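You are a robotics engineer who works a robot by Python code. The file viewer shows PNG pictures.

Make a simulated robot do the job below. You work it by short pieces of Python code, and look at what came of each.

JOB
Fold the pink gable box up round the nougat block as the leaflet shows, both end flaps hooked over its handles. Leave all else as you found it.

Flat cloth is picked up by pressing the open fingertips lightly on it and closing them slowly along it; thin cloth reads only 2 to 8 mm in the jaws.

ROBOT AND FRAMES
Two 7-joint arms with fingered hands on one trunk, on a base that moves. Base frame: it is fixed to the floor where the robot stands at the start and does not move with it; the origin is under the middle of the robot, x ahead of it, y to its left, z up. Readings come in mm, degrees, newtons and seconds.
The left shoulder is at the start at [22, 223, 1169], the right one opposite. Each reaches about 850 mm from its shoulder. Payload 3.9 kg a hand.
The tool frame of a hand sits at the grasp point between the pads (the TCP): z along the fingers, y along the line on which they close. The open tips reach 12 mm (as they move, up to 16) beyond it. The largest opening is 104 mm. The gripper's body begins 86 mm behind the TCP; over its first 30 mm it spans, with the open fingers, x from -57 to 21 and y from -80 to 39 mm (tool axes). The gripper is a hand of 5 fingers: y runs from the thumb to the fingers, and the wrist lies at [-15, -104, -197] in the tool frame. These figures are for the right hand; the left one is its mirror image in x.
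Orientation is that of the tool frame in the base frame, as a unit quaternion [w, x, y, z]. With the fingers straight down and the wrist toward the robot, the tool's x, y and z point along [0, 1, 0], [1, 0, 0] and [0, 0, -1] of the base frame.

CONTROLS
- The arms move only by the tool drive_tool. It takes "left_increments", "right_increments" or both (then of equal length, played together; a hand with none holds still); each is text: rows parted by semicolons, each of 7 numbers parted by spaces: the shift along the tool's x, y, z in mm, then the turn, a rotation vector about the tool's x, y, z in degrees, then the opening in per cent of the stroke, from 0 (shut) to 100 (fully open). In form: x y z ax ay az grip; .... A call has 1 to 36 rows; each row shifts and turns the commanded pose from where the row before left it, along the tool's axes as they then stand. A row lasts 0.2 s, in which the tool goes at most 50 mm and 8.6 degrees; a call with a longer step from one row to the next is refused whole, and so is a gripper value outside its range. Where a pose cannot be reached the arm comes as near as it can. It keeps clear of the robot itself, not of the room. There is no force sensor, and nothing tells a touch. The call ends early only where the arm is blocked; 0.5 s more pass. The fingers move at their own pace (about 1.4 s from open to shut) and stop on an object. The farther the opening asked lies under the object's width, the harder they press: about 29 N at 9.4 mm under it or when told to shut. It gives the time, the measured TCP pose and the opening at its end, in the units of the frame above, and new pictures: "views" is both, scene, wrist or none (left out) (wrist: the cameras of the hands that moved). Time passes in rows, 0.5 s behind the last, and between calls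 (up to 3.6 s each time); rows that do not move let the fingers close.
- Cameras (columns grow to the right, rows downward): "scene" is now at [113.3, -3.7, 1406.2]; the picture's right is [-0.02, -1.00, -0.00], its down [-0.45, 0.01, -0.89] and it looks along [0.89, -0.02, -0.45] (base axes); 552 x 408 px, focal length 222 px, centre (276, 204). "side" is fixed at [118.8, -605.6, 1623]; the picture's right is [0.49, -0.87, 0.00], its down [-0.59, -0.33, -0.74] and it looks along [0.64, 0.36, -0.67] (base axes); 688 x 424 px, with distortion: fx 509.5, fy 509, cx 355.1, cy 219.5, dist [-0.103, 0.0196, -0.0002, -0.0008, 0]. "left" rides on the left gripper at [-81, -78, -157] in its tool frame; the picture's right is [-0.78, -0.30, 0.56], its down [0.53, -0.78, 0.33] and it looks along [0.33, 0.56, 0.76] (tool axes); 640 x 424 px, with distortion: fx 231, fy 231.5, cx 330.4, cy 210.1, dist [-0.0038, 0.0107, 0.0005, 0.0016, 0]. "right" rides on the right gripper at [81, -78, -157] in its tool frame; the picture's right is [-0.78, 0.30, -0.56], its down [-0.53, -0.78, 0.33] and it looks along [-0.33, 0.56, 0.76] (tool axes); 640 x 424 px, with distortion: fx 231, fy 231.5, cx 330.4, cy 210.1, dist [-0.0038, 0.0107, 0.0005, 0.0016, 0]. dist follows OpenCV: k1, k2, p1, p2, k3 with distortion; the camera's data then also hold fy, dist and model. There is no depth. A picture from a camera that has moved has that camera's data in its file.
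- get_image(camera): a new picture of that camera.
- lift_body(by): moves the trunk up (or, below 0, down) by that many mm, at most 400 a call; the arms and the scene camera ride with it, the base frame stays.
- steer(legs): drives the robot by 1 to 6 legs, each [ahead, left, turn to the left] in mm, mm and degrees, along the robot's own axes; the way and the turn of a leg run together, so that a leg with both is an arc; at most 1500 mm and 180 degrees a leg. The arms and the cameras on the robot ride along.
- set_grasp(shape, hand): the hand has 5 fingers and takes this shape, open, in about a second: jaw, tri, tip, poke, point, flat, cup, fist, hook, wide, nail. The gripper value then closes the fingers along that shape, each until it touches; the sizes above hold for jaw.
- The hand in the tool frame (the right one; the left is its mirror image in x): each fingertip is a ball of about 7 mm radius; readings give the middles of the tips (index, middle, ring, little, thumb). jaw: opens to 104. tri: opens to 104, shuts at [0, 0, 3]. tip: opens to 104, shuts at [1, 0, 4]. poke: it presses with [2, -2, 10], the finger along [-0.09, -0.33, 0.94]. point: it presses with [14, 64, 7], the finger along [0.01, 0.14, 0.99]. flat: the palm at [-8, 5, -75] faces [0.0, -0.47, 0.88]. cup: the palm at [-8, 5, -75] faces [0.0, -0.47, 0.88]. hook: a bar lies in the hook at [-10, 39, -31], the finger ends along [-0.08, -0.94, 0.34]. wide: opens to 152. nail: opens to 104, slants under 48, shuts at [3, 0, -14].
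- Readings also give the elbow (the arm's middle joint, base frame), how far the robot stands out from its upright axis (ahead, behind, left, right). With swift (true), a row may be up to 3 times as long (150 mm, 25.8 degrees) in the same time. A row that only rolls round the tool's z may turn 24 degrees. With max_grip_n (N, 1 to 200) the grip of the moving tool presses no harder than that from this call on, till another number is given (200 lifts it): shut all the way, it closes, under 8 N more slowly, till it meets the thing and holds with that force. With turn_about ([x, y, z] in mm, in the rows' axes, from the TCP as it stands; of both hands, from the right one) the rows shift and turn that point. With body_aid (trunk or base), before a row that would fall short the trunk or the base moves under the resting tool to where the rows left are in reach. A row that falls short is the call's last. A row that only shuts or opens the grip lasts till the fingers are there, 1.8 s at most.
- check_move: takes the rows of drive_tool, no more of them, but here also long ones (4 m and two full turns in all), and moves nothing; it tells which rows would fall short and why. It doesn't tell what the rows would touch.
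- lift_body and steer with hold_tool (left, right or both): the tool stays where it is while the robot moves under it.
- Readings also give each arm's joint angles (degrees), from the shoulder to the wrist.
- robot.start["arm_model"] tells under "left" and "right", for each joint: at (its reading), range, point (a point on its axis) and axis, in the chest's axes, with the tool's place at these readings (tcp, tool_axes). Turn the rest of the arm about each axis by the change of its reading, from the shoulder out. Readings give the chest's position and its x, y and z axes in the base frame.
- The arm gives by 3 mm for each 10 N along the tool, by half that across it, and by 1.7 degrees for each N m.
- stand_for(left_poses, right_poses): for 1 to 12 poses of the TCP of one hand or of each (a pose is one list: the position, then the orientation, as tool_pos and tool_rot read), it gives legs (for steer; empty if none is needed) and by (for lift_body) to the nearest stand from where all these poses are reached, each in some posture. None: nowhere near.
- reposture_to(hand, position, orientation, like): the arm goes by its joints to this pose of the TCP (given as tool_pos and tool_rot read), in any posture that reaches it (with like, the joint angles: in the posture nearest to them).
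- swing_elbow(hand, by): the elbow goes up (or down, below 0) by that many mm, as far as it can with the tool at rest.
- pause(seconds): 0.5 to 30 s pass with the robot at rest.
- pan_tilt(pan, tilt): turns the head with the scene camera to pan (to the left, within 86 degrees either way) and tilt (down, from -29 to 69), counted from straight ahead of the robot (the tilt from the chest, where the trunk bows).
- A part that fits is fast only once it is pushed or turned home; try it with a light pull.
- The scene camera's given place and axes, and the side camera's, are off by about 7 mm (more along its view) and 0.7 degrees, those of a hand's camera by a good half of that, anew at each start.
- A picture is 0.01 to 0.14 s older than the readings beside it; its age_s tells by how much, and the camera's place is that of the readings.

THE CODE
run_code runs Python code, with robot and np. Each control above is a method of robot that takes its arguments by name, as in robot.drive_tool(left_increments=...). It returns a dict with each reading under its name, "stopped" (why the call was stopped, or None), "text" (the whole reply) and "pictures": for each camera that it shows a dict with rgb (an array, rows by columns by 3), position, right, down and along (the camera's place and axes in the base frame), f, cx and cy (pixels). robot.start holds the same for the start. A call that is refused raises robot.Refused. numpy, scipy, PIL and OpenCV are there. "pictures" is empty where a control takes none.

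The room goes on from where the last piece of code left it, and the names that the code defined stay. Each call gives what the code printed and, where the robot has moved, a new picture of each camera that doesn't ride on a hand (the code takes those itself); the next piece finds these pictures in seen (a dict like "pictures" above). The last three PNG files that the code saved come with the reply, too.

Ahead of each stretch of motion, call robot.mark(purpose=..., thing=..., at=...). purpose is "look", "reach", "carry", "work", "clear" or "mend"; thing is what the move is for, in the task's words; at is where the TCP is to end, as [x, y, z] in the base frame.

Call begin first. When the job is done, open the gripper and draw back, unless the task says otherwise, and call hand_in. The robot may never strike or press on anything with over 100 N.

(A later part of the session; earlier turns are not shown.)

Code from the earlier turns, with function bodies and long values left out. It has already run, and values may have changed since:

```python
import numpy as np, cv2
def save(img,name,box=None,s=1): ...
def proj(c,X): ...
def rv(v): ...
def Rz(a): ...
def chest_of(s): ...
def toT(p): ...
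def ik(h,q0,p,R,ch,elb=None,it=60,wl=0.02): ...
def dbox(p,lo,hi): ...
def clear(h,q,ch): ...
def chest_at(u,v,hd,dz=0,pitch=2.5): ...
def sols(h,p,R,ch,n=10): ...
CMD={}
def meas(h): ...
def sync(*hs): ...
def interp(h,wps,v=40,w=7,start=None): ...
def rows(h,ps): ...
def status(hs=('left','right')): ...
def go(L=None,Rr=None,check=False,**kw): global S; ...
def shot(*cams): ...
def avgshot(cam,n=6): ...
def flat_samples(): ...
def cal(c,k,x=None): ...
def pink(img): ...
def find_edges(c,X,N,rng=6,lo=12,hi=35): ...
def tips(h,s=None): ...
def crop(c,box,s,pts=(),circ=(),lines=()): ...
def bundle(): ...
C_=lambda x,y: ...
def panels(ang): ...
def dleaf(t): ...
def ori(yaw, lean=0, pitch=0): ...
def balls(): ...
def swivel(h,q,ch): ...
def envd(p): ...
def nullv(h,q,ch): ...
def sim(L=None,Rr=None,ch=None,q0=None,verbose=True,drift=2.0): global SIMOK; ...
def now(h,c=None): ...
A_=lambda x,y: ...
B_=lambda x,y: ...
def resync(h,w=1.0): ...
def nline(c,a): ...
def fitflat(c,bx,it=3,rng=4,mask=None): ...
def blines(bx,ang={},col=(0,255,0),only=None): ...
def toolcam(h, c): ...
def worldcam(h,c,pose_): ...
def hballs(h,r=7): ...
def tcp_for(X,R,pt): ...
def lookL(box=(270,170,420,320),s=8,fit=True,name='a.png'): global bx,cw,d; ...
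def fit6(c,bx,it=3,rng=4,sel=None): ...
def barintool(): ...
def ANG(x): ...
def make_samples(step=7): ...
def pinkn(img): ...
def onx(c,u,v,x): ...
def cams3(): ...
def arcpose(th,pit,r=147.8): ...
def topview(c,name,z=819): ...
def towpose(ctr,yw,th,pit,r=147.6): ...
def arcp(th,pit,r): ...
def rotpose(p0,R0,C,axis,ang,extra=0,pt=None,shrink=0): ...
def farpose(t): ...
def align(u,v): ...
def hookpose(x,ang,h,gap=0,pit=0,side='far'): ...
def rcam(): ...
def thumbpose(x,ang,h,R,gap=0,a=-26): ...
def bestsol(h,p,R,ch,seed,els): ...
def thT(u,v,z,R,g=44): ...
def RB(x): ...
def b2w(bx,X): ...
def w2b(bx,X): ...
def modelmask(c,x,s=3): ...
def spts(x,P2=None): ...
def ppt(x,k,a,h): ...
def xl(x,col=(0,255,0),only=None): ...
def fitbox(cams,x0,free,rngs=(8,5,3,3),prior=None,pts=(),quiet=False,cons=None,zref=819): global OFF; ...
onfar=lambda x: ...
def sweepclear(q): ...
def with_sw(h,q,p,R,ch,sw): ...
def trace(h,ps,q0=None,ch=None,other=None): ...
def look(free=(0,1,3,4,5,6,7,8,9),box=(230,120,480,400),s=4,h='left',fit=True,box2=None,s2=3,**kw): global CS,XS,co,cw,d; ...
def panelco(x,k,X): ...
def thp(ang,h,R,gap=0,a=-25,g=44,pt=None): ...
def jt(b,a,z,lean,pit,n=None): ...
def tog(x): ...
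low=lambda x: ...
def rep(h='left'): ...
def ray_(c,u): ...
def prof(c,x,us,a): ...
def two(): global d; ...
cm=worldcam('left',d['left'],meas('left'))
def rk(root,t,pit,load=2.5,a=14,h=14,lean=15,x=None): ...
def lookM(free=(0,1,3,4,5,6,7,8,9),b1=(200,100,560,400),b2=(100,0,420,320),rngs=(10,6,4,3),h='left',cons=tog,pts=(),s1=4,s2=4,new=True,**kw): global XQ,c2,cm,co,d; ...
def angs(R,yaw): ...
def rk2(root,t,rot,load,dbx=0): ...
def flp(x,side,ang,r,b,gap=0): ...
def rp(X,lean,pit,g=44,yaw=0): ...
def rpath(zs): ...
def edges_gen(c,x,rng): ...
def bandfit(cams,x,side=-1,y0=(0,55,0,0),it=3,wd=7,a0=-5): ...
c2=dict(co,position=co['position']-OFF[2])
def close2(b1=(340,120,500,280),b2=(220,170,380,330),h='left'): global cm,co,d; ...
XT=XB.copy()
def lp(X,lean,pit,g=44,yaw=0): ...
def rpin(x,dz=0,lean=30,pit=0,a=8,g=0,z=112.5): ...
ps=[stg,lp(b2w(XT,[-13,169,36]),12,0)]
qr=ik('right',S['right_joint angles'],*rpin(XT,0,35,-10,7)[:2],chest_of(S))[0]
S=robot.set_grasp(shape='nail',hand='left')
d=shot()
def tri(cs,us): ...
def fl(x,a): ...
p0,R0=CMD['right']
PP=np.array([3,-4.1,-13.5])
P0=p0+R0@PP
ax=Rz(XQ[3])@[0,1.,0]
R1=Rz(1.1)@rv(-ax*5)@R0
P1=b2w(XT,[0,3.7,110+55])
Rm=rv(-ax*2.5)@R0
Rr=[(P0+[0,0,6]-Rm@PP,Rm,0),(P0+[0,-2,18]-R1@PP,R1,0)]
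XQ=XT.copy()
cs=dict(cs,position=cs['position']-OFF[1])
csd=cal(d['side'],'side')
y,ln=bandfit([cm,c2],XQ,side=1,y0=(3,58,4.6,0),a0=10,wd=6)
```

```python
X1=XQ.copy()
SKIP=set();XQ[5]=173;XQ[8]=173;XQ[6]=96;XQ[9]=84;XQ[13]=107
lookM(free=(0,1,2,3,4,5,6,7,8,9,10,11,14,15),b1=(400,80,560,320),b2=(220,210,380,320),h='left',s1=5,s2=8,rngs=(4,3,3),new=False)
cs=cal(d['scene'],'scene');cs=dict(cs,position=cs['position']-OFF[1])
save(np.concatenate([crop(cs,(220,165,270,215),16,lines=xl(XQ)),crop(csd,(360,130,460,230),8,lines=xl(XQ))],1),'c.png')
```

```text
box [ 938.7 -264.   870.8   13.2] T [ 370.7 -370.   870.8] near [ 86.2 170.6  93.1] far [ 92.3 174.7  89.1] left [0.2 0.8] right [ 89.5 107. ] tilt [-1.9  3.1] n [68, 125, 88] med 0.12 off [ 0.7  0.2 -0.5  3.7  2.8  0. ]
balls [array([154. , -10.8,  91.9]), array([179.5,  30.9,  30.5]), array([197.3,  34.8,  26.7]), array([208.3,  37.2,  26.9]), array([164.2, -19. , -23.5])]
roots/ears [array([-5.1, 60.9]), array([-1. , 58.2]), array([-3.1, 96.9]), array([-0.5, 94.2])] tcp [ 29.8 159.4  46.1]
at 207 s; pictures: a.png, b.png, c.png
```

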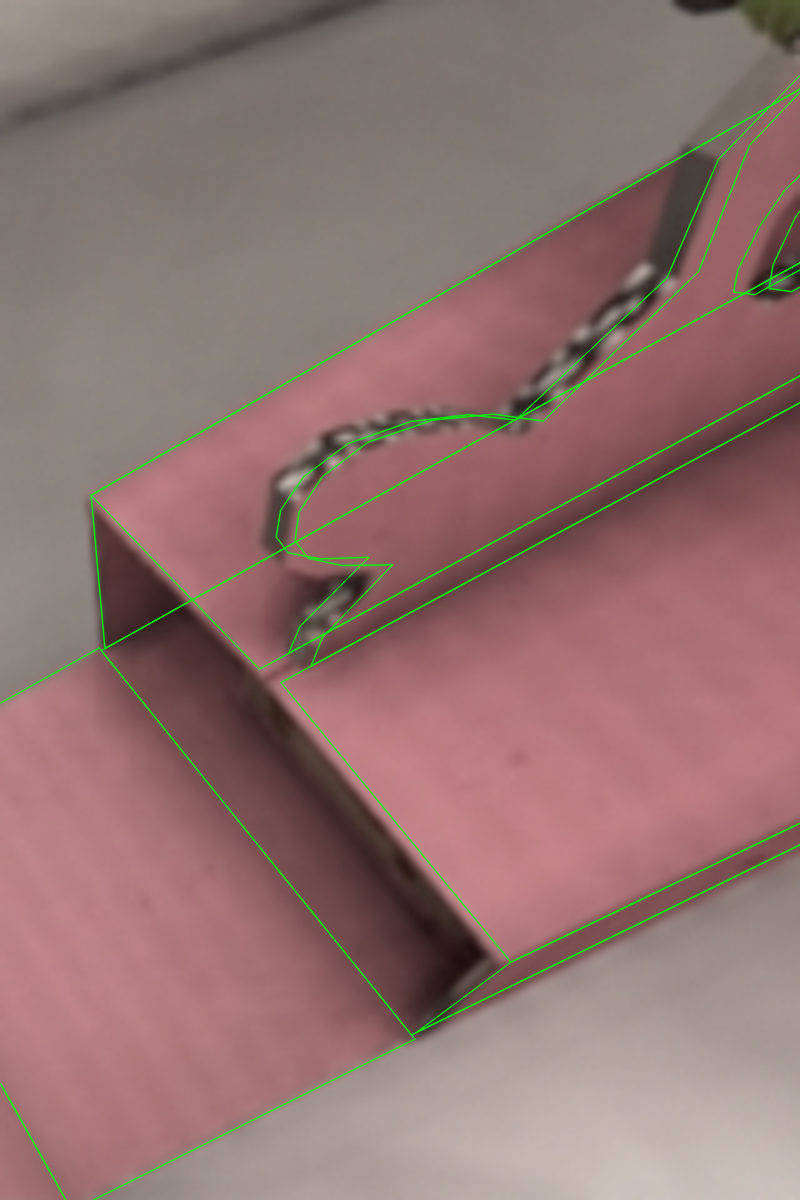

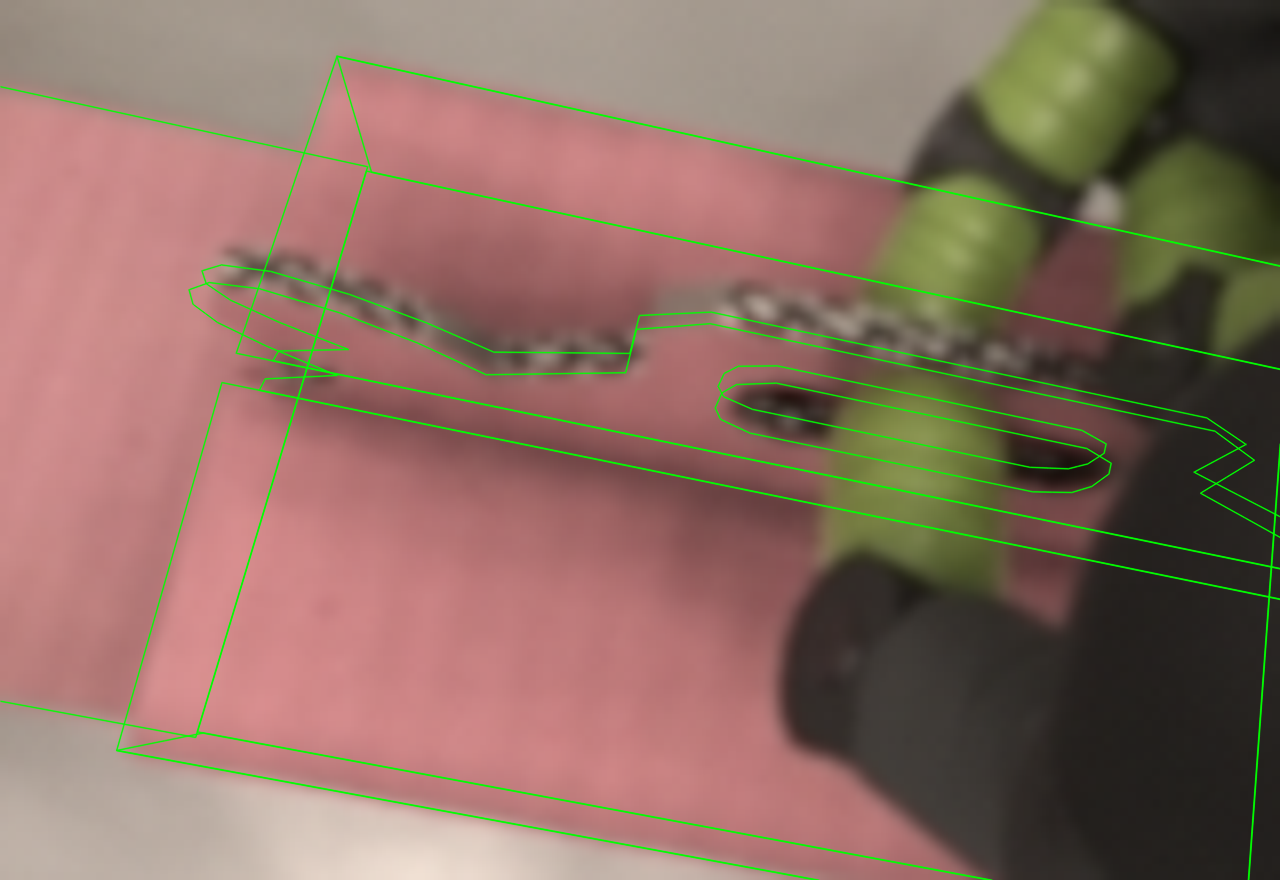

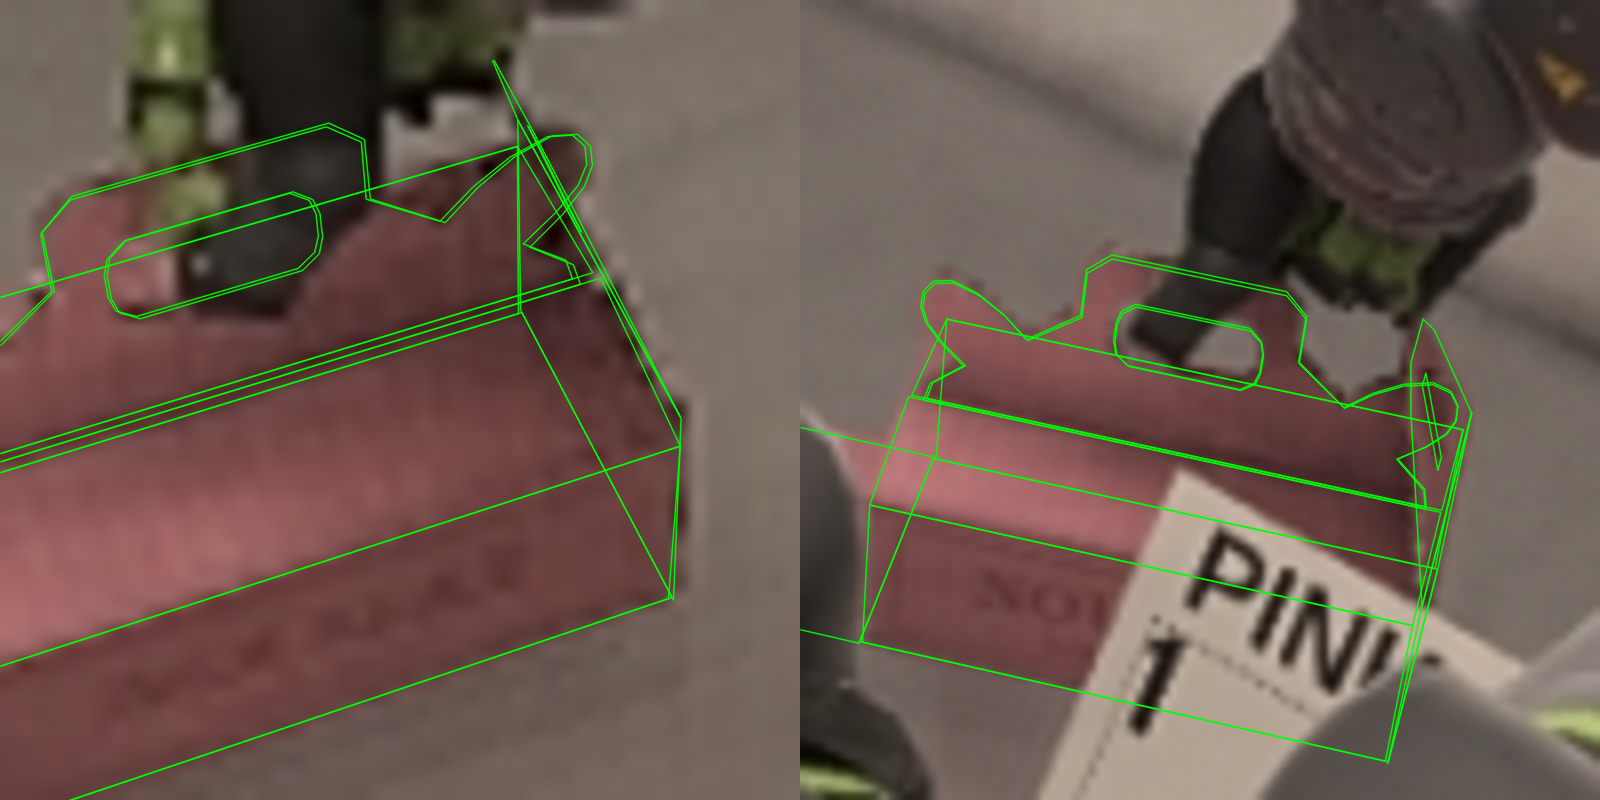

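```python
from matplotlib.path import Path as MP
def pdist(x,k,X):
    c_=panelco(x,k,X);poly=np.array(panels(ANG(x))[k][3],float)
    if MP(poly).contains_point(c_[:2]): return abs(c_[2])
    dm=1e9
    for a_,b_ in zip(poly,np.roll(poly,-1,0)):
        t=np.clip((c_[:2]-a_)@(b_-a_)/((b_-a_)@(b_-a_)),0,1);dm=min(dm,np.linalg.norm(c_[:2]-a_-t*(b_-a_)))
    return np.hypot(dm,c_[2])
CAP={'mid':[((8,34.6,-29.4),9),((8,20,-30),8),((8,5.3,-30.8),8),((8.4,0,-39),7.5),((8.8,-4.5,-47.6),7)],'ring':[((25,30,-38),9),((25,3,-38),8),((25,-7,-55.7),7)],'lit':[((40,22,-48),8),((39,2,-45),7.5)],'idx':[((-1,30.5,-14.5),7),((-1,45,-22),8),((-2,52,-40),9)],'thIP':[((-1,-54,-17),10),((-2,-54,-38),11),((-2,-52,-62),16)]}
def fcheck(x,pose,h='left',ks=('leftflap','leftwall','nearhandle','nearroof')):
    sx=1 if h=='left' else -1;o={}
    for n,cs_ in CAP.items():
        Xs=[(pose[0]+pose[1]@(np.array(c_)*[sx,1,1]),r_) for c_,r_ in cs_]
        o[n]=int(round(min(min([pdist(x,k,X) for k in ks]+[min(envd(X).values())])-r_-1 for X,r_ in Xs)))
    return o
XH_=XQ.copy()
XT=np.r_[937.5,-267.5,819,13.2,90,173,90,90,173,90,0,0,88,108,0,0]
for pit in (0,8,15):
    ps=[lp(b2w(XH_,[-14,169,-14]),12,pit)];print('pit',pit,fcheck(XH_,ps[0]))
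    for ang,le,pi in [((18,22),14,pit),((32,38),17,pit),((45,51),20,pit),((65,71),25,max(pit,10)),((82,88),30,15),((90,108),35,18),((90,140),40,22)]:
        ps.append(lp(flp(XT,'left',ang,35,-14,.5),le,pi,44));xx=XT.copy();xx[10:12]=ang;print('  ',ang,fcheck(xx,ps[-1]))
qr=ik('right',S['right_joint angles'],CMD['right'][0]-[0,0,53],CMD['right'][1],chest_of(S))[0];print(clear('right',qr,chest_of(S)))
trace('left',ps,other=qr)
```

```text
Traceback (most recent call last):
  File "code156", line 2, in <module>
    from matplotlib.path import Path as MP
ModuleNotFoundError: No module named 'matplotlib'
at 207 s; pictures: none, as the robot has not moved
```

```python
def pdist(x,k,X):
    c_=panelco(x,k,X);poly=np.array(panels(ANG(x))[k][3],np.float32)
    dm=-cv2.pointPolygonTest(poly.reshape(-1,1,2),(float(c_[0]),float(c_[1])),True)
    return np.hypot(max(dm,0),c_[2])
CAP={'mid':[((8,34.6,-29.4),9),((8,20,-30),8),((8,5.3,-30.8),8),((8.4,0,-39),7.5),((8.8,-4.5,-47.6),7)],'ring':[((25,30,-38),9),((25,3,-38),8),((25,-7,-55.7),7)],'lit':[((40,22,-48),8),((39,2,-45),7.5)],'idx':[((-1,30.5,-14.5),7),((-1,45,-22),8),((-2,52,-40),9)],'thIP':[((-1,-54,-17),10),((-2,-54,-38),11),((-2,-52,-62),16)]}
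def fcheck(x,pose,h='left',ks=('leftflap','leftwall','nearhandle','nearroof')):
    sx=1 if h=='left' else -1;o={}
    for n,cs_ in CAP.items():
        Xs=[(pose[0]+pose[1]@(np.array(c_)*[sx,1,1]),r_) for c_,r_ in cs_]
        o[n]=int(round(min(min([pdist(x,k,X) for k in ks]+[min(envd(X).values())])-r_-1 for X,r_ in Xs)))
    return o
XH_=XQ.copy()
XT=np.r_[937.5,-267.5,819,13.2,90,173,90,90,173,90,0,0,88,108,0,0]
for pit in (0,8,15):
    ps=[lp(b2w(XH_,[-14,169,-14]),12,pit)];print('pit',pit,fcheck(XH_,ps[0]))
    for ang,le,pi in [((18,22),14,pit),((32,38),17,pit),((45,51),20,pit),((65,71),25,max(pit,10)),((82,88),30,15),((90,108),35,18),((90,140),40,22)]:
        ps.append(lp(flp(XT,'left',ang,35,-14,.5),le,pi,44));xx=XT.copy();xx[10:12]=ang;print('  ',ang,fcheck(xx,ps[-1]))
qr=ik('right',S['right_joint angles'],CMD['right'][0]-[0,0,53],CMD['right'][1],chest_of(S))[0];print(clear('right',qr,chest_of(S)))
trace('left',ps,other=qr)
```

```text
pit 0 {'mid': -4, 'ring': 5, 'lit': 19, 'idx': 18, 'thIP': 5}
   (18, 22) {'mid': -3, 'ring': 9, 'lit': 21, 'idx': 14, 'thIP': 4}
   (32, 38) {'mid': 0, 'ring': 14, 'lit': 28, 'idx': 14, 'thIP': 4}
   (45, 51) {'mid': 4, 'ring': 20, 'lit': 34, 'idx': 14, 'thIP': 5}
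   (65, 71) {'mid': 12, 'ring': 29, 'lit': 45, 'idx': 18, 'thIP': 4}
   (82, 88) {'mid': 20, 'ring': 37, 'lit': 53, 'idx': 21, 'thIP': 2}
   (90, 108) {'mid': 23, 'ring': 34, 'lit': 48, 'idx': 25, 'thIP': 1}
   (90, 140) {'mid': 8, 'ring': 16, 'lit': 29, 'idx': 27, 'thIP': 1}
pit 8 {'mid': -5, 'ring': 5, 'lit': 20, 'idx': 15, 'thIP': 6}
   (18, 22) {'mid': -2, 'ring': 9, 'lit': 24, 'idx': 14, 'thIP': 4}
   (32, 38) {'mid': 0, 'ring': 14, 'lit': 29, 'idx': 15, 'thIP': 4}
   (45, 51) {'mid': 4, 'ring': 19, 'lit': 35, 'idx': 16, 'thIP': 4}
   (65, 71) {'mid': 12, 'ring': 29, 'lit': 45, 'idx': 18, 'thIP': 4}
   (82, 88) {'mid': 20, 'ring': 37, 'lit': 53, 'idx': 21, 'thIP': 2}
   (90, 108) {'mid': 23, 'ring': 34, 'lit': 48, 'idx': 25, 'thIP': 1}
   (90, 140) {'mid': 8, 'ring': 16, 'lit': 29, 'idx': 27, 'thIP': 1}
pit 15 {'mid': -3, 'ring': 6, 'lit': 21, 'idx': 13, 'thIP': 7}
   (18, 22) {'mid': -1, 'ring': 10, 'lit': 25, 'idx': 15, 'thIP': 5}
   (32, 38) {'mid': -1, 'ring': 14, 'lit': 30, 'idx': 16, 'thIP': 4}
   (45, 51) {'mid': 3, 'ring': 20, 'lit': 35, 'idx': 17, 'thIP': 4}
   (65, 71) {'mid': 12, 'ring': 30, 'lit': 45, 'idx': 19, 'thIP': 3}
   (82, 88) {'mid': 20, 'ring': 37, 'lit': 53, 'idx': 21, 'thIP': 2}
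   (90, 108) {'mid': 23, 'ring': 34, 'lit': 48, 'idx': 25, 'thIP': 1}
   (90, 140) {'mid': 8, 'ring': 16, 'lit': 29, 'idx': 27, 'thIP': 1}
(43, 'wrist', 'leaf')
[ 315.7 -208.6  859.6] [ -2.  28. -13. 116.  -7. -63.  58.] e 0.0 sw 35 elb [-119. -121.  959.] (46, 'hand', 'rack') (95, 'cam', 'cam')
[ 316.4 -215.   836.4] [ -4.  26. -13. 112.  -9. -58.  60.] e 0.0 sw 34 elb [-127. -129.  955.] (32, 'hand', 'rack') (110, 'cam', 'cam')
[ 320.3 -223.4  859.1] [ -3.  26. -13. 115.  -6. -60.  61.] e 0.0 sw 33 elb [-123. -128.  955.] (51, 'hand', 'rack') (92, 'cam', 'cam')
[ 325.7 -235.   876.5] [ -2.  25. -12. 117.  -5. -61.  61.] e 0.0 sw 32 elb [-117. -132.  953.] (68, 'hand', 'rack') (77, 'cam', 'cam')
[ 337.  -258.9  896.8] [  0.  23. -13. 118.  -4. -62.  62.] e 0.0 sw 28 elb [-106. -145.  948.] (93, 'hand', 'rack') (55, 'cam', 'cam')
[ 348.5 -283.3  906.3] [  2.  20. -13. 117.  -4. -60.  64.] e 0.0 sw 24 elb [ -98. -161.  943.] (95, 'fore', 'tray') (40, 'cam', 'cam')
[ 357.3 -301.4  909.7] [  1.  16. -13. 116.  -9. -54.  68.] e 0.0 sw 19 elb [-104. -184.  935.] (83, 'fore', 'tray') (37, 'cam', 'cam')
[ 364.9 -317.1  904.7] [ -1.  10. -13. 113. -17. -46.  72.] e 0.0 sw 13 elb [-115. -214.  928.] (72, 'fore', 'tray') (43, 'cam', 'cam')
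at 207 s; pictures: none, as the robot has not moved
```

```python
for yw in (0,10):
  for le in (12,22,30):
    for r_,b_ in ((35,-14),(37,-12)):
        p_=lp(b2w(XH_,[b_,134+r_,-13]),le,8,44,yw)
        xx=XT.copy();xx[10:12]=(22,27);p2=lp(flp(XT,'left',(22,27),r_,b_,.5),le,8,44,yw)
        q_=ik('left',S['left_joint angles'],p_[0],p_[1],chest_of(S))[0];q2=ik('left',q_,p2[0],p2[1],chest_of(S))[0]
        print(yw,le,r_,b_,list(fcheck(XH_,p_).values()),list(fcheck(xx,p2).values()),clear('left',q_,chest_of(S)),clear('left',q2,chest_of(S)))
```

```text
0 12 35 -14 [-5, 5, 20, 14, 6] [-2, 9, 24, 14, 4] (42, 'hand', 'rack') (36, 'hand', 'rack')
0 12 37 -12 [-2, 8, 22, 17, 5] [1, 12, 27, 17, 4] (40, 'hand', 'rack') (35, 'hand', 'rack')
0 22 35 -14 [-4, 7, 22, 15, 7] [-1, 12, 24, 15, 4] (32, 'hand', 'rack') (26, 'hand', 'rack')
0 22 37 -12 [-1, 9, 24, 18, 6] [1, 14, 23, 18, 4] (30, 'hand', 'rack') (25, 'hand', 'rack')
0 30 35 -14 [-3, 9, 24, 16, 7] [0, 14, 17, 15, 4] (24, 'hand', 'rack') (18, 'hand', 'rack')
0 30 37 -12 [0, 12, 26, 18, 7] [3, 16, 16, 18, 4] (22, 'hand', 'rack') (17, 'hand', 'rack')
10 12 35 -14 [-4, 8, 23, 18, 4] [-1, 13, 28, 18, 2] (41, 'hand', 'rack') (35, 'hand', 'rack')
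10 12 37 -12 [-1, 10, 25, 20, 4] [1, 15, 30, 21, 1] (38, 'hand', 'rack') (34, 'hand', 'rack')
10 22 35 -14 [-3, 10, 25, 18, 6] [0, 15, 23, 19, 2] (31, 'hand', 'rack') (25, 'hand', 'rack')
10 22 37 -12 [0, 12, 27, 21, 5] [3, 17, 22, 21, 1] (29, 'hand', 'rack') (24, 'hand', 'rack')
10 30 35 -14 [-2, 12, 26, 19, 6] [2, 18, 16, 19, 2] (23, 'hand', 'rack') (17, 'hand', 'rack')
10 30 37 -12 [1, 14, 25, 21, 5] [4, 19, 15, 22, 1] (21, 'hand', 'rack') (16, 'hand', 'rack')
at 207 s; pictures: none, as the robot has not moved
```

```python
resync('left',.5)
pu=lp(b2w(XH_,[-12,171,-12.5]),16,8,100,5)
p0,R0=CMD['left']
L=interp('left',[(pu[0]+Rz(13)@[0,0,42],pu[1],100,2),(pu[0]+[0,0,-3],pu[1],100,2)])
for p,R,g in L: print([np.round(w2b(XH_,p+R@np.array(t))) for t in S['left_fingertips']])
L=L+[(pu[0]+[0,0,-3],pu[1],44)]*3+[(pu[0],pu[1],44)]*2
sim(L,None,drift=0)
robot.mark(purpose='reach',thing='left end flap, thumb under it',at=[float(x) for x in pu[0]])
go(L,None)
print(S['left_fingertips'],S['right_fingertips'],S['right_opening'])
lookM(free=(0,1,2,3,4,7,10,11,14,15),b1=(260,60,640,330),b2=(100,150,400,380),h='left',s1=3,s2=4,rngs=(8,6,4,3))
print('thumb on flap',panelco(XQ,'leftflap',meas('left')[0]+meas('left')[1]@np.array(S['left_fingertips'][4])))
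```

```text
[array([ 82., 167.,  33.]), array([ 19., 189.,  75.]), array([ 13., 206.,  78.]), array([ 12., 217.,  80.]), array([-34., 165.,  27.])]
[array([ 77., 180.,  21.]), array([ 11., 197.,  60.]), array([  4., 214.,  62.]), array([  2., 225.,  63.]), array([-38., 166.,  12.])]
[array([ 76., 179.,  -2.]), array([ 10., 196.,  38.]), array([  3., 213.,  40.]), array([  1., 224.,  41.]), array([-39., 165., -10.])]
[array([ 75., 178., -24.]), array([ 10., 195.,  15.]), array([  2., 212.,  17.]), array([  0., 223.,  18.]), array([-40., 164., -33.])]
 sim left min clear (34, 'hand', 'rack') row 3 ikerr 0 q [ -0.4  27.9 -10.7 114.5   0.7 -67.5  59.4] sw 35 elbT [-109.5 -119.2  959.8]
 sim self (79, 'cam', 'cam', 0)
t 213.0 stopped None chest [390.1, -273.0, 1249.6] base [414.0, -282.9, -11.9]
left T [ 315.5 -203.5  857.9] err [0.6 1.7 0.4] rerr [ 0.1 -0.1 -0. ] open 45.8 q [-0.6, 28.1, -10.1, 115.3, 1.2, -67.9, 59.0] elbT [-111.9 -121.5  956.1] (35, 'hand', 'rack')
[[-1.2, 30.2, -15.4], [9.2, -2.8, -47.6], [25.2, -7.6, -55.8], [37.0, -8.1, -62.5], [-1.0, -30.2, -14.0]] [[4.4, 1.8, -14.4], [-9.3, -2.0, -59.1], [-25.3, -4.5, -65.8], [-36.8, -4.5, -70.6], [3.1, -10.5, -15.7]] 0.2
left noise 1.3095807622628284
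right noise 1.5287091187427901
box [ 937.6 -262.6  872.4   12.5] T [ 369.4 -368.9  872.4] near [ 85.4 170.6  93.1] far [ 92.9 174.7  89.1] left [-2.8 -3.4] right [ 89.5 107. ] tilt [-0.7  3.4] n [38, 121, 83] med 0.12 off [-0.3 -0.7 -1.4  1.5  1.2 -2.2]
balls [array([179.7, -64.6,  56.2]), array([194.7, -43.8,  16.5]), array([211.6, -42.4,   8.8]), array([224.7, -40.2,   6. ]), array([170.7, -76.2,  -2.4])]
roots/ears [array([-5.9, 60.9]), array([-1.6, 58.2]), array([-4. , 96.8]), array([-1.1, 94.2])] tcp [ 19.3 171.6 -25. ]
thumb on flap [-12.5  37.4  -9.9]
at 213 s; pictures: scene, side, a.png, b.png
```

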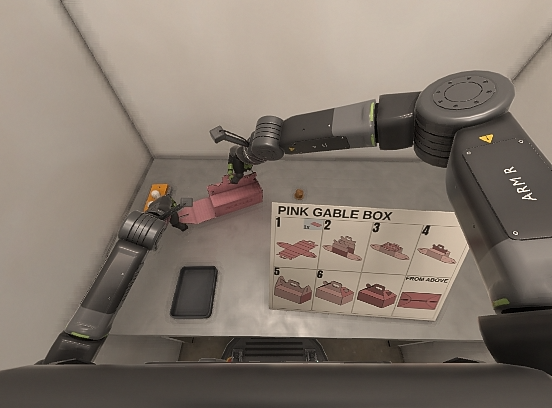

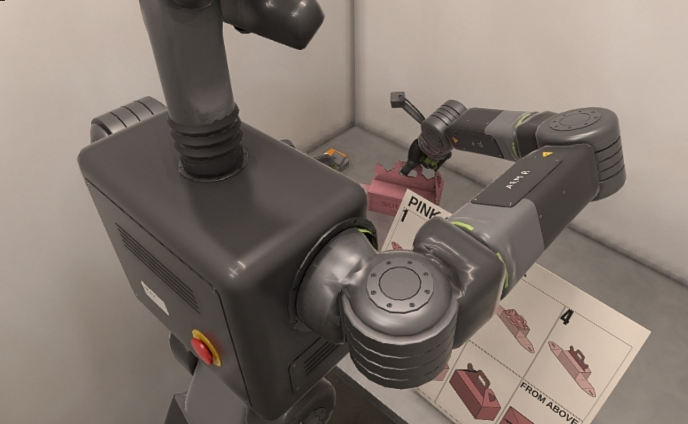

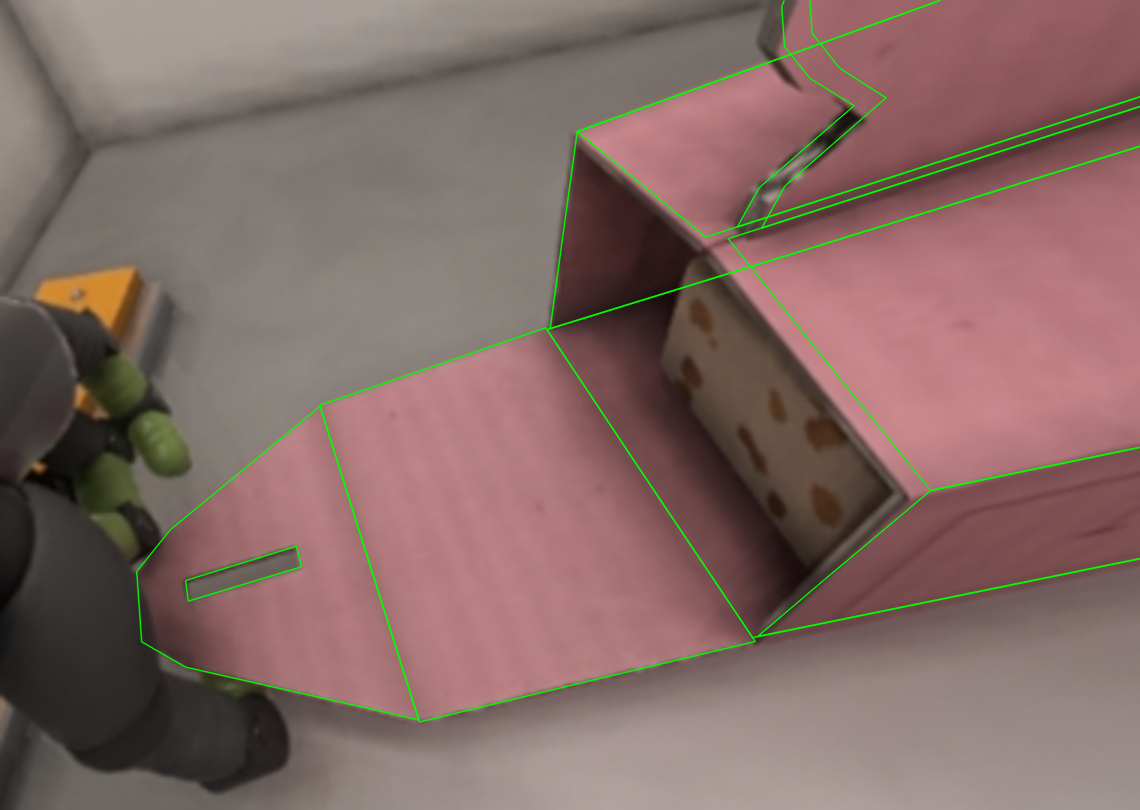

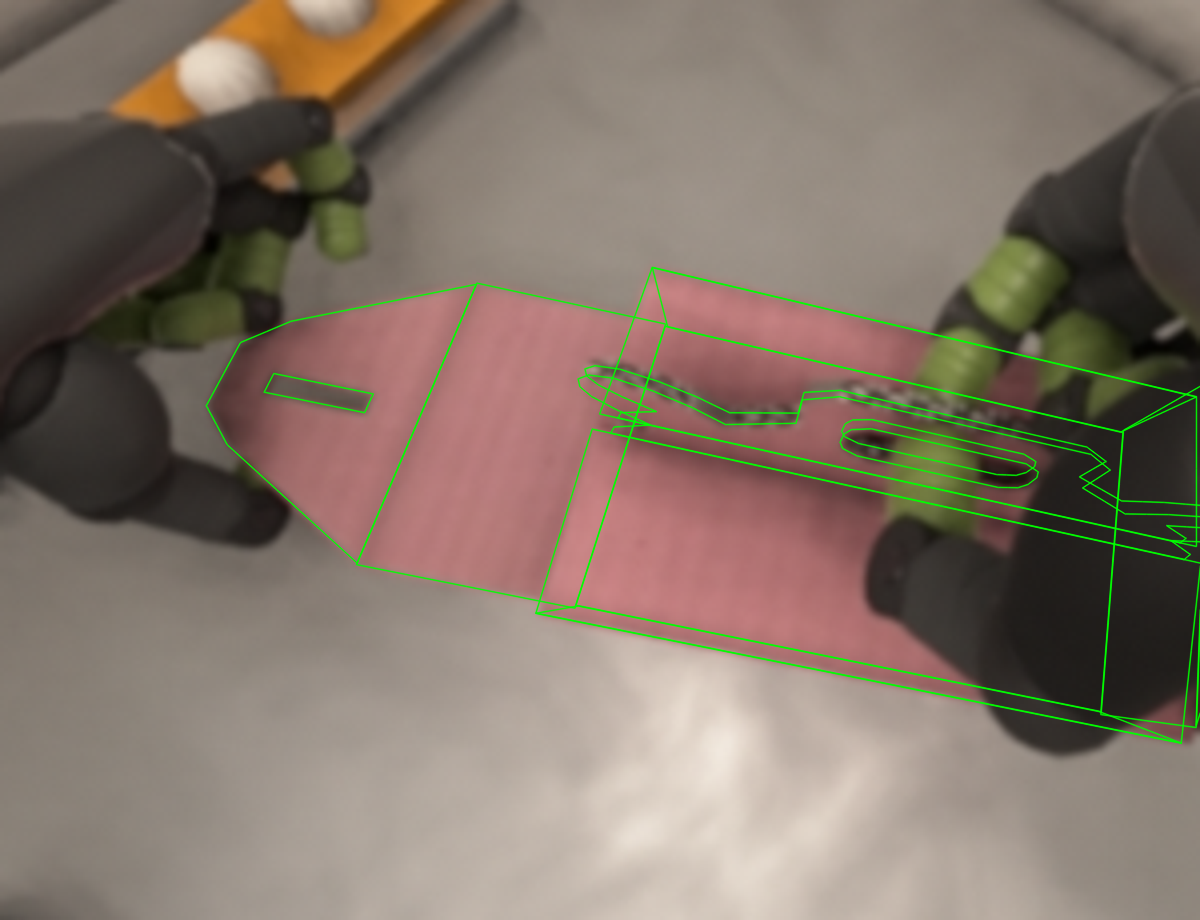

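```python
Pp=b2w(XQ,[-1,3.7,113]);c0=Pp-Rz(12.5)@[0,3.7,0];print(Pp,c0,meas('right')[0]+meas('right')[1]@PP)
XT=np.r_[c0[0],c0[1],819,12.5,88,173,90,92,173,90,0,0,88,108,0,0]
def LP(ang,le,pi,r=37,b=-12,yw=5,gap=.5): return lp(flp(XT,'left',ang,r,b,gap),le,pi,44,yw)
p0,R0=CMD['right']
Rr=[(p0-[0,0,z],R0,0) for z in (8,20,32,42,49,53,53)]
a1=LP((18,22),16,8)
L=interp('left',[(a1[0],a1[1],44,2)]);L+= [L[-1]]*4
for ang,le,pi in [((24,29),17,8),((31,37),18,8),((38,44),19,8),((45,51),20,8)]: L.append(LP(ang,le,pi))
sim(L,Rr,drift=0)
robot.mark(purpose='work',thing='left end wall of the gable box: set the box down and fold the wall up',at=[float(x) for x in L[-1][0]])
go(L,Rr)
print(S['left_fingertips'],S['right_fingertips'],S['right_opening'])
XQ=XT.copy();XQ[10:12]=(45,51)
lookM(free=(0,1,3,4,7,10,11,14,15),b1=(260,60,640,330),b2=(100,150,440,380),h='left',s1=3,s2=3.5,rngs=(10,6,4,3))
print('thumb on flap',panelco(XQ,'leftflap',meas('left')[0]+meas('left')[1]@np.array(S['left_fingertips'][4])))
def rf():
    cs=cal(d['scene'],'scene');cs=dict(cs,position=cs['position']-OFF[1]);u=proj(cs,b2w(XQ,[0,-60,75]))[0].round().astype(int)
    csd=cal(d['side'],'side');v=proj(csd,b2w(XQ,[0,-40,90]))[0].round().astype(int)
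    ln=blines(XQ,ANG(XQ),(0,255,0),['rightflap','rightwall'])
    bx=(u[0]-20,u[1]-25,u[0]+20,u[1]+25)
    save(np.concatenate([crop(cs,bx,14,lines=ln),crop(cs,bx,14),crop(csd,(v[0]-40,v[1]-50,v[0]+40,v[1]+50),7)],1),'c.png')
rf()
```

```text
[ 936.  -266.1  985.4] [ 936.8 -269.8  985.4] [ 933.1 -265.4  983.3]
 sim left min clear (25, 'hand', 'rack') row 1 ikerr 0 q [  1.9  25.3 -11.5 115.9   1.2 -68.7  59.9] sw 31 elbT [ -96.9 -132.9  951.8]
 sim right min clear (43, 'wrist', 'leaf') row 4 ikerr 0 q [  89.6    6.  -117.8   76.9 -109.3   28.9  -97.7] sw 113 elbT [ 202.5 -731.3 1237.3]
 sim self (63, 'cam', 'cam', 9)
t 215.4 stopped None chest [389.8, -273.1, 1249.5] base [414.0, -282.9, -11.9]
left T [ 327.  -231.7  875.9] err [0.4 2.2 1.5] rerr [0. 0. 0.] open 46.1 q [2.0, 25.1, -10.9, 116.2, 1.7, -69.2, 59.2] elbT [ -96.4 -135.   951.6] (64, 'hand', 'rack')
right T [ 368.8 -369.1  917.2] err [ 0.5 -0.3  0.1] rerr [-0.2  0.  -0. ] open 0.2 q [89.6, 6.1, -117.3, 77.1, -109.4, 29.4, -97.9] elbT [ 200.5 -737.3 1237.7] (42, 'wrist', 'leaf')
[[-1.2, 30.2, -15.4], [9.2, -2.8, -47.6], [25.2, -7.6, -55.8], [37.0, -8.1, -62.5], [-1.1, -31.5, -14.8]] [[4.4, 1.8, -14.4], [-9.3, -2.0, -59.1], [-25.3, -4.5, -65.8], [-36.8, -4.5, -70.6], [3.1, -10.5, -15.7]] 0.2
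left noise 1.0817922782583378
right noise 1.6046198689018032
box [ 932.9 -265.3  819.    10.3] T [ 365.3 -372.5  819. ] near [ 86.3 173.   90. ] far [ 91.5 173.   90. ] left [43.1 48.3] right [ 88. 108.] tilt [0.8 2. ] n [69, 100, 87] med 0.12 off [ 3.  -0.1 -2.2  3.2  0.6 -2. ]
balls [array([156.3,  11.4,  48.7]), array([171.4,  32.5,   9.1]), array([188.1,  33.3,   1. ]), array([201.2,  35. ,  -2.1]), array([145.3,   2.3, -11.4])]
roots/ears [array([-4.7, 59.3]), array([-0.2, 59.4]), array([-4.7, 95.3]), array([-0.2, 95.4])] tcp [ 17.3 146.7  52. ]
thumb on flap [-16.1  34.1  -6.1]
at 215 s; pictures: scene, side, a.png, b.png, c.png
```

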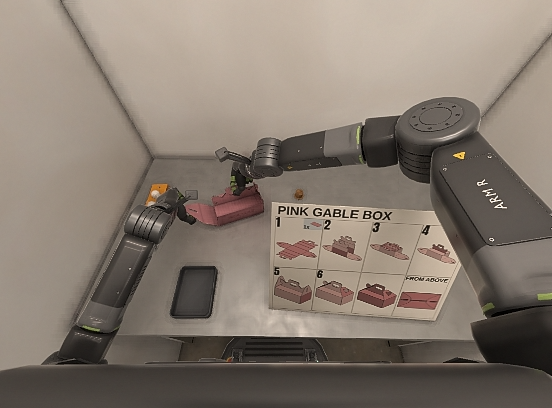

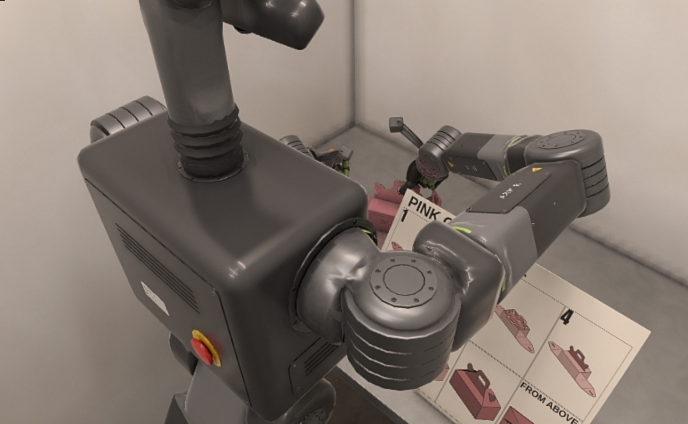

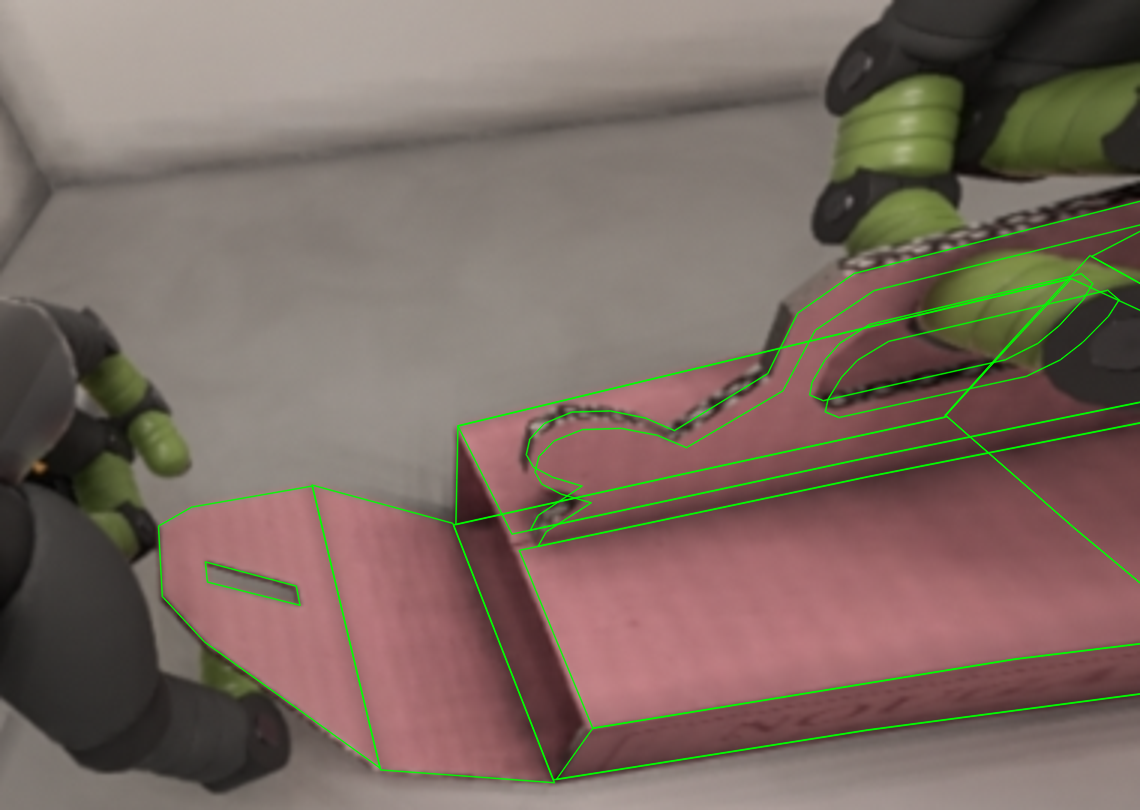

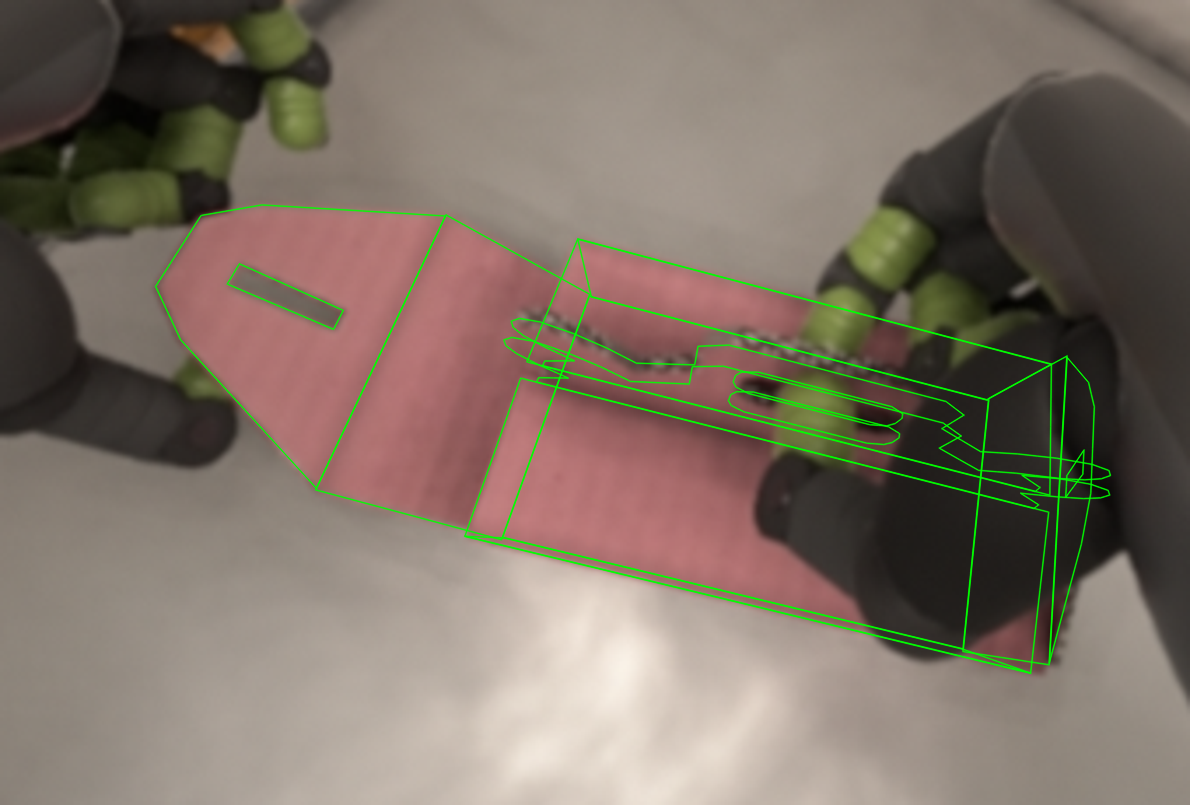

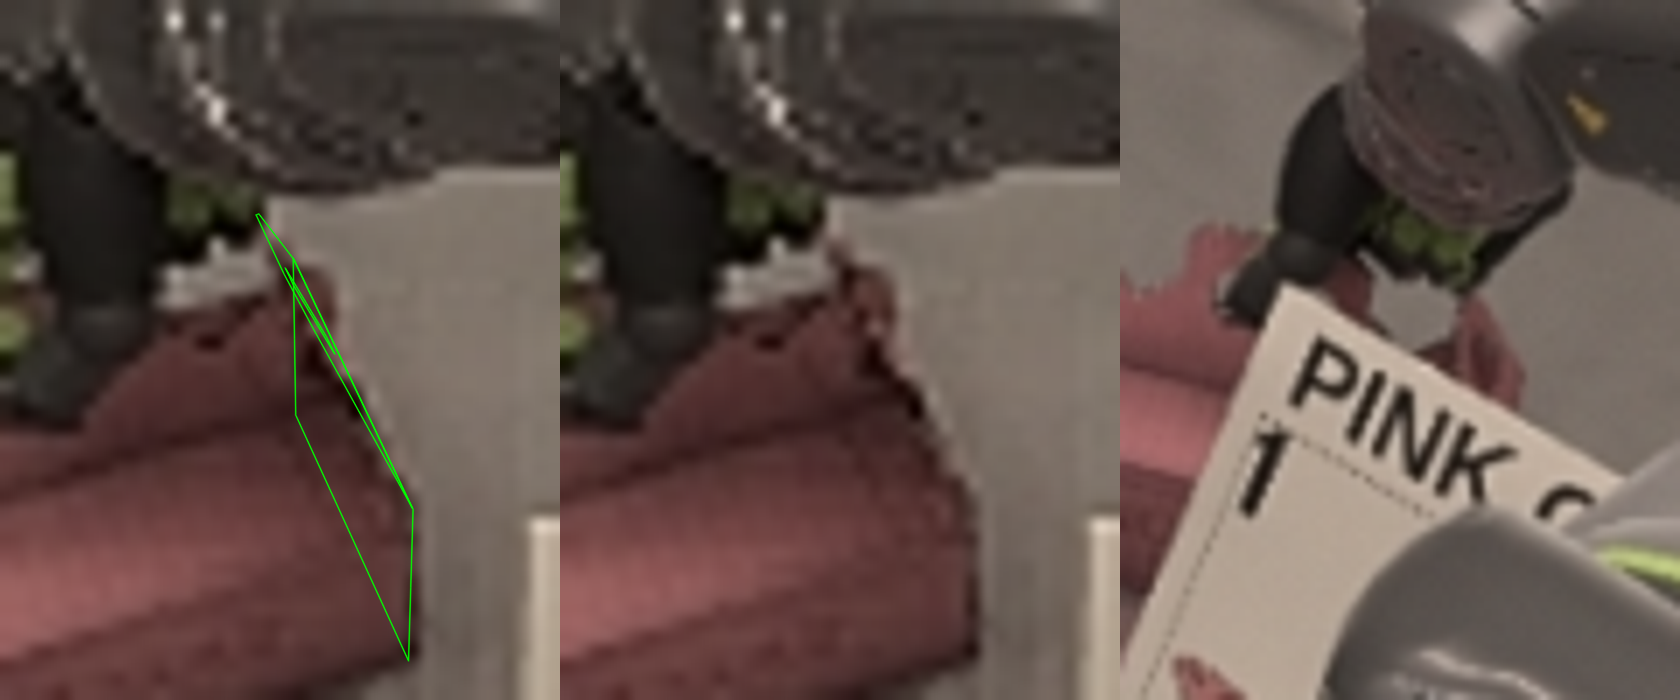

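```python
XQ0=XQ.copy()
lookM(free=(0,1,2,3,4,7,10,11,14,15),b1=(260,60,640,330),b2=(100,150,440,380),h='left',s1=3,s2=3.5,rngs=(4,3),new=False)
y,ln=bandfit([cm,c2],XQ,side=1,y0=(0,59,4,0),a0=10,wd=6)
resync('left',.7)
XT=XQ.copy();XT[14]=0
def XR(roll):
    x=XT.copy();x[15]=roll;x[2]=819+75*np.sin(np.radians(roll));Pp=b2w(XT,[0,3.7,113]);x[:2]+=(Pp-b2w(x,[0,3.7,113]))[:2];return x
L=[]
for ang,le,pi,ro in [((51,57),21,9,1.8),((58,64),23,10,1.5),((65,71),26,11,1.2),((72,78),29,13,.8),((78,83),31,14,.5),((82,87),33,15,.3)]:
    L.append(lp(flp(XR(ro),'left',ang,35,-14.5,.2),le,pi,44,4))
print([toT(p[0]) for p in L],toT(CMD['left'][0]))
sim(L,None,drift=0)
robot.mark(purpose='work',thing='left end wall of the gable box, folded up',at=[float(x) for x in L[-1][0]])
go(L,None)
XQ=XR(.3);XQ[10:12]=(82,87)
lookM(free=(0,1,2,3,4,7,10,11,14,15),b1=(260,130,560,360),b2=(140,150,440,380),h='left',s1=4,s2=4,rngs=(10,6,4,3))
print('thumb on flap',panelco(XQ,'leftflap',meas('left')[0]+meas('left')[1]@np.array(S['left_fingertips'][4])))
rf()
```

```text
box [ 932.2 -265.7  819.6    9.9] T [ 364.7 -373.   819.6] near [ 89.2 173.   90. ] far [ 91.3 173.   90. ] left [43.2 48.9] right [ 88. 108.] tilt [0.8 1.5] n [68, 103, 81] med 0.19 off [ 3.1 -0.3 -2.2  2.7 -0.4 -0.5]
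balls [array([156.2,  12.2,  45.4]), array([170.8,  33.3,   5.7]), array([187.4,  34.3,  -2.5]), array([200.5,  36.1,  -5.7]), array([144.9,   2.9, -14.5])]
roots/ears [array([-2.1, 59.4]), array([-0. , 59.4]), array([-2.1, 95.4]), array([-0. , 95.4])] tcp [ 16.9 146.6  52.8]
ears: b 1.36 root z 57.69 tilt 4.7 da -0.1 n [29, 35] med 0.15200000000000002
[array([ 330.1, -239.8,  887.2]), array([ 333.8, -248.6,  893.6]), array([ 337.8, -258.2,  899. ]), array([ 342. , -267.9,  903.4]), array([ 345.5, -276.2,  905.7]), array([ 348. , -282.1,  907.1])] [ 326.8 -233.   875. ]
 sim left min clear (74, 'hand', 'rack') row 0 ikerr 0 q [  0.3  18.7 -11.1 117.5  -2.8 -57.7  64. ] sw 23 elbT [-105.4 -167.7  937.7]
 sim self (46, 'cam', 'cam', 4)
t 217.0 stopped None chest [389.8, -273.3, 1250.1] base [414.0, -282.9, -11.9]
left T [ 349.  -282.2  908. ] err [ 1.  -0.3  0.9] rerr [ 0.1 -0.1 -0.1] open 46.3 q [0.4, 19.0, -11.1, 117.5, -2.8, -57.6, 64.3] elbT [-105.  -165.   938.9] (93, 'fore', 'tray')
left noise 1.0841797977483167
right noise 5.722967416243412
box [ 932.2 -266.   821.1   10.3] T [ 364.8 -373.3  821.1] near [ 86.5 173.   90. ] far [ 91.7 173.   90. ] left [84.8 88.8] right [ 88. 108.] tilt [0.2 1.1] n [58, 76, 83] med 0.19 off [ 2.7 -0.7 -1.7  4.   1.8 -4.4]
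balls [array([105.2,  45.5,  48.7]), array([123.9,  58.2,   7.2]), array([140.5,  54.7,  -0.6]), array([153.7,  53.4,  -3.6]), array([ 92.4,  31.5, -10. ])]
roots/ears [array([-4.6, 59.3]), array([-0.4, 59.4]), array([-4.6, 95.3]), array([-0.4, 95.4])] tcp [19.7 92.  85.2]
thumb on flap [-14.7  32.3 -11.4]
at 217 s; pictures: scene, side, a.png, b.png, c.png
```

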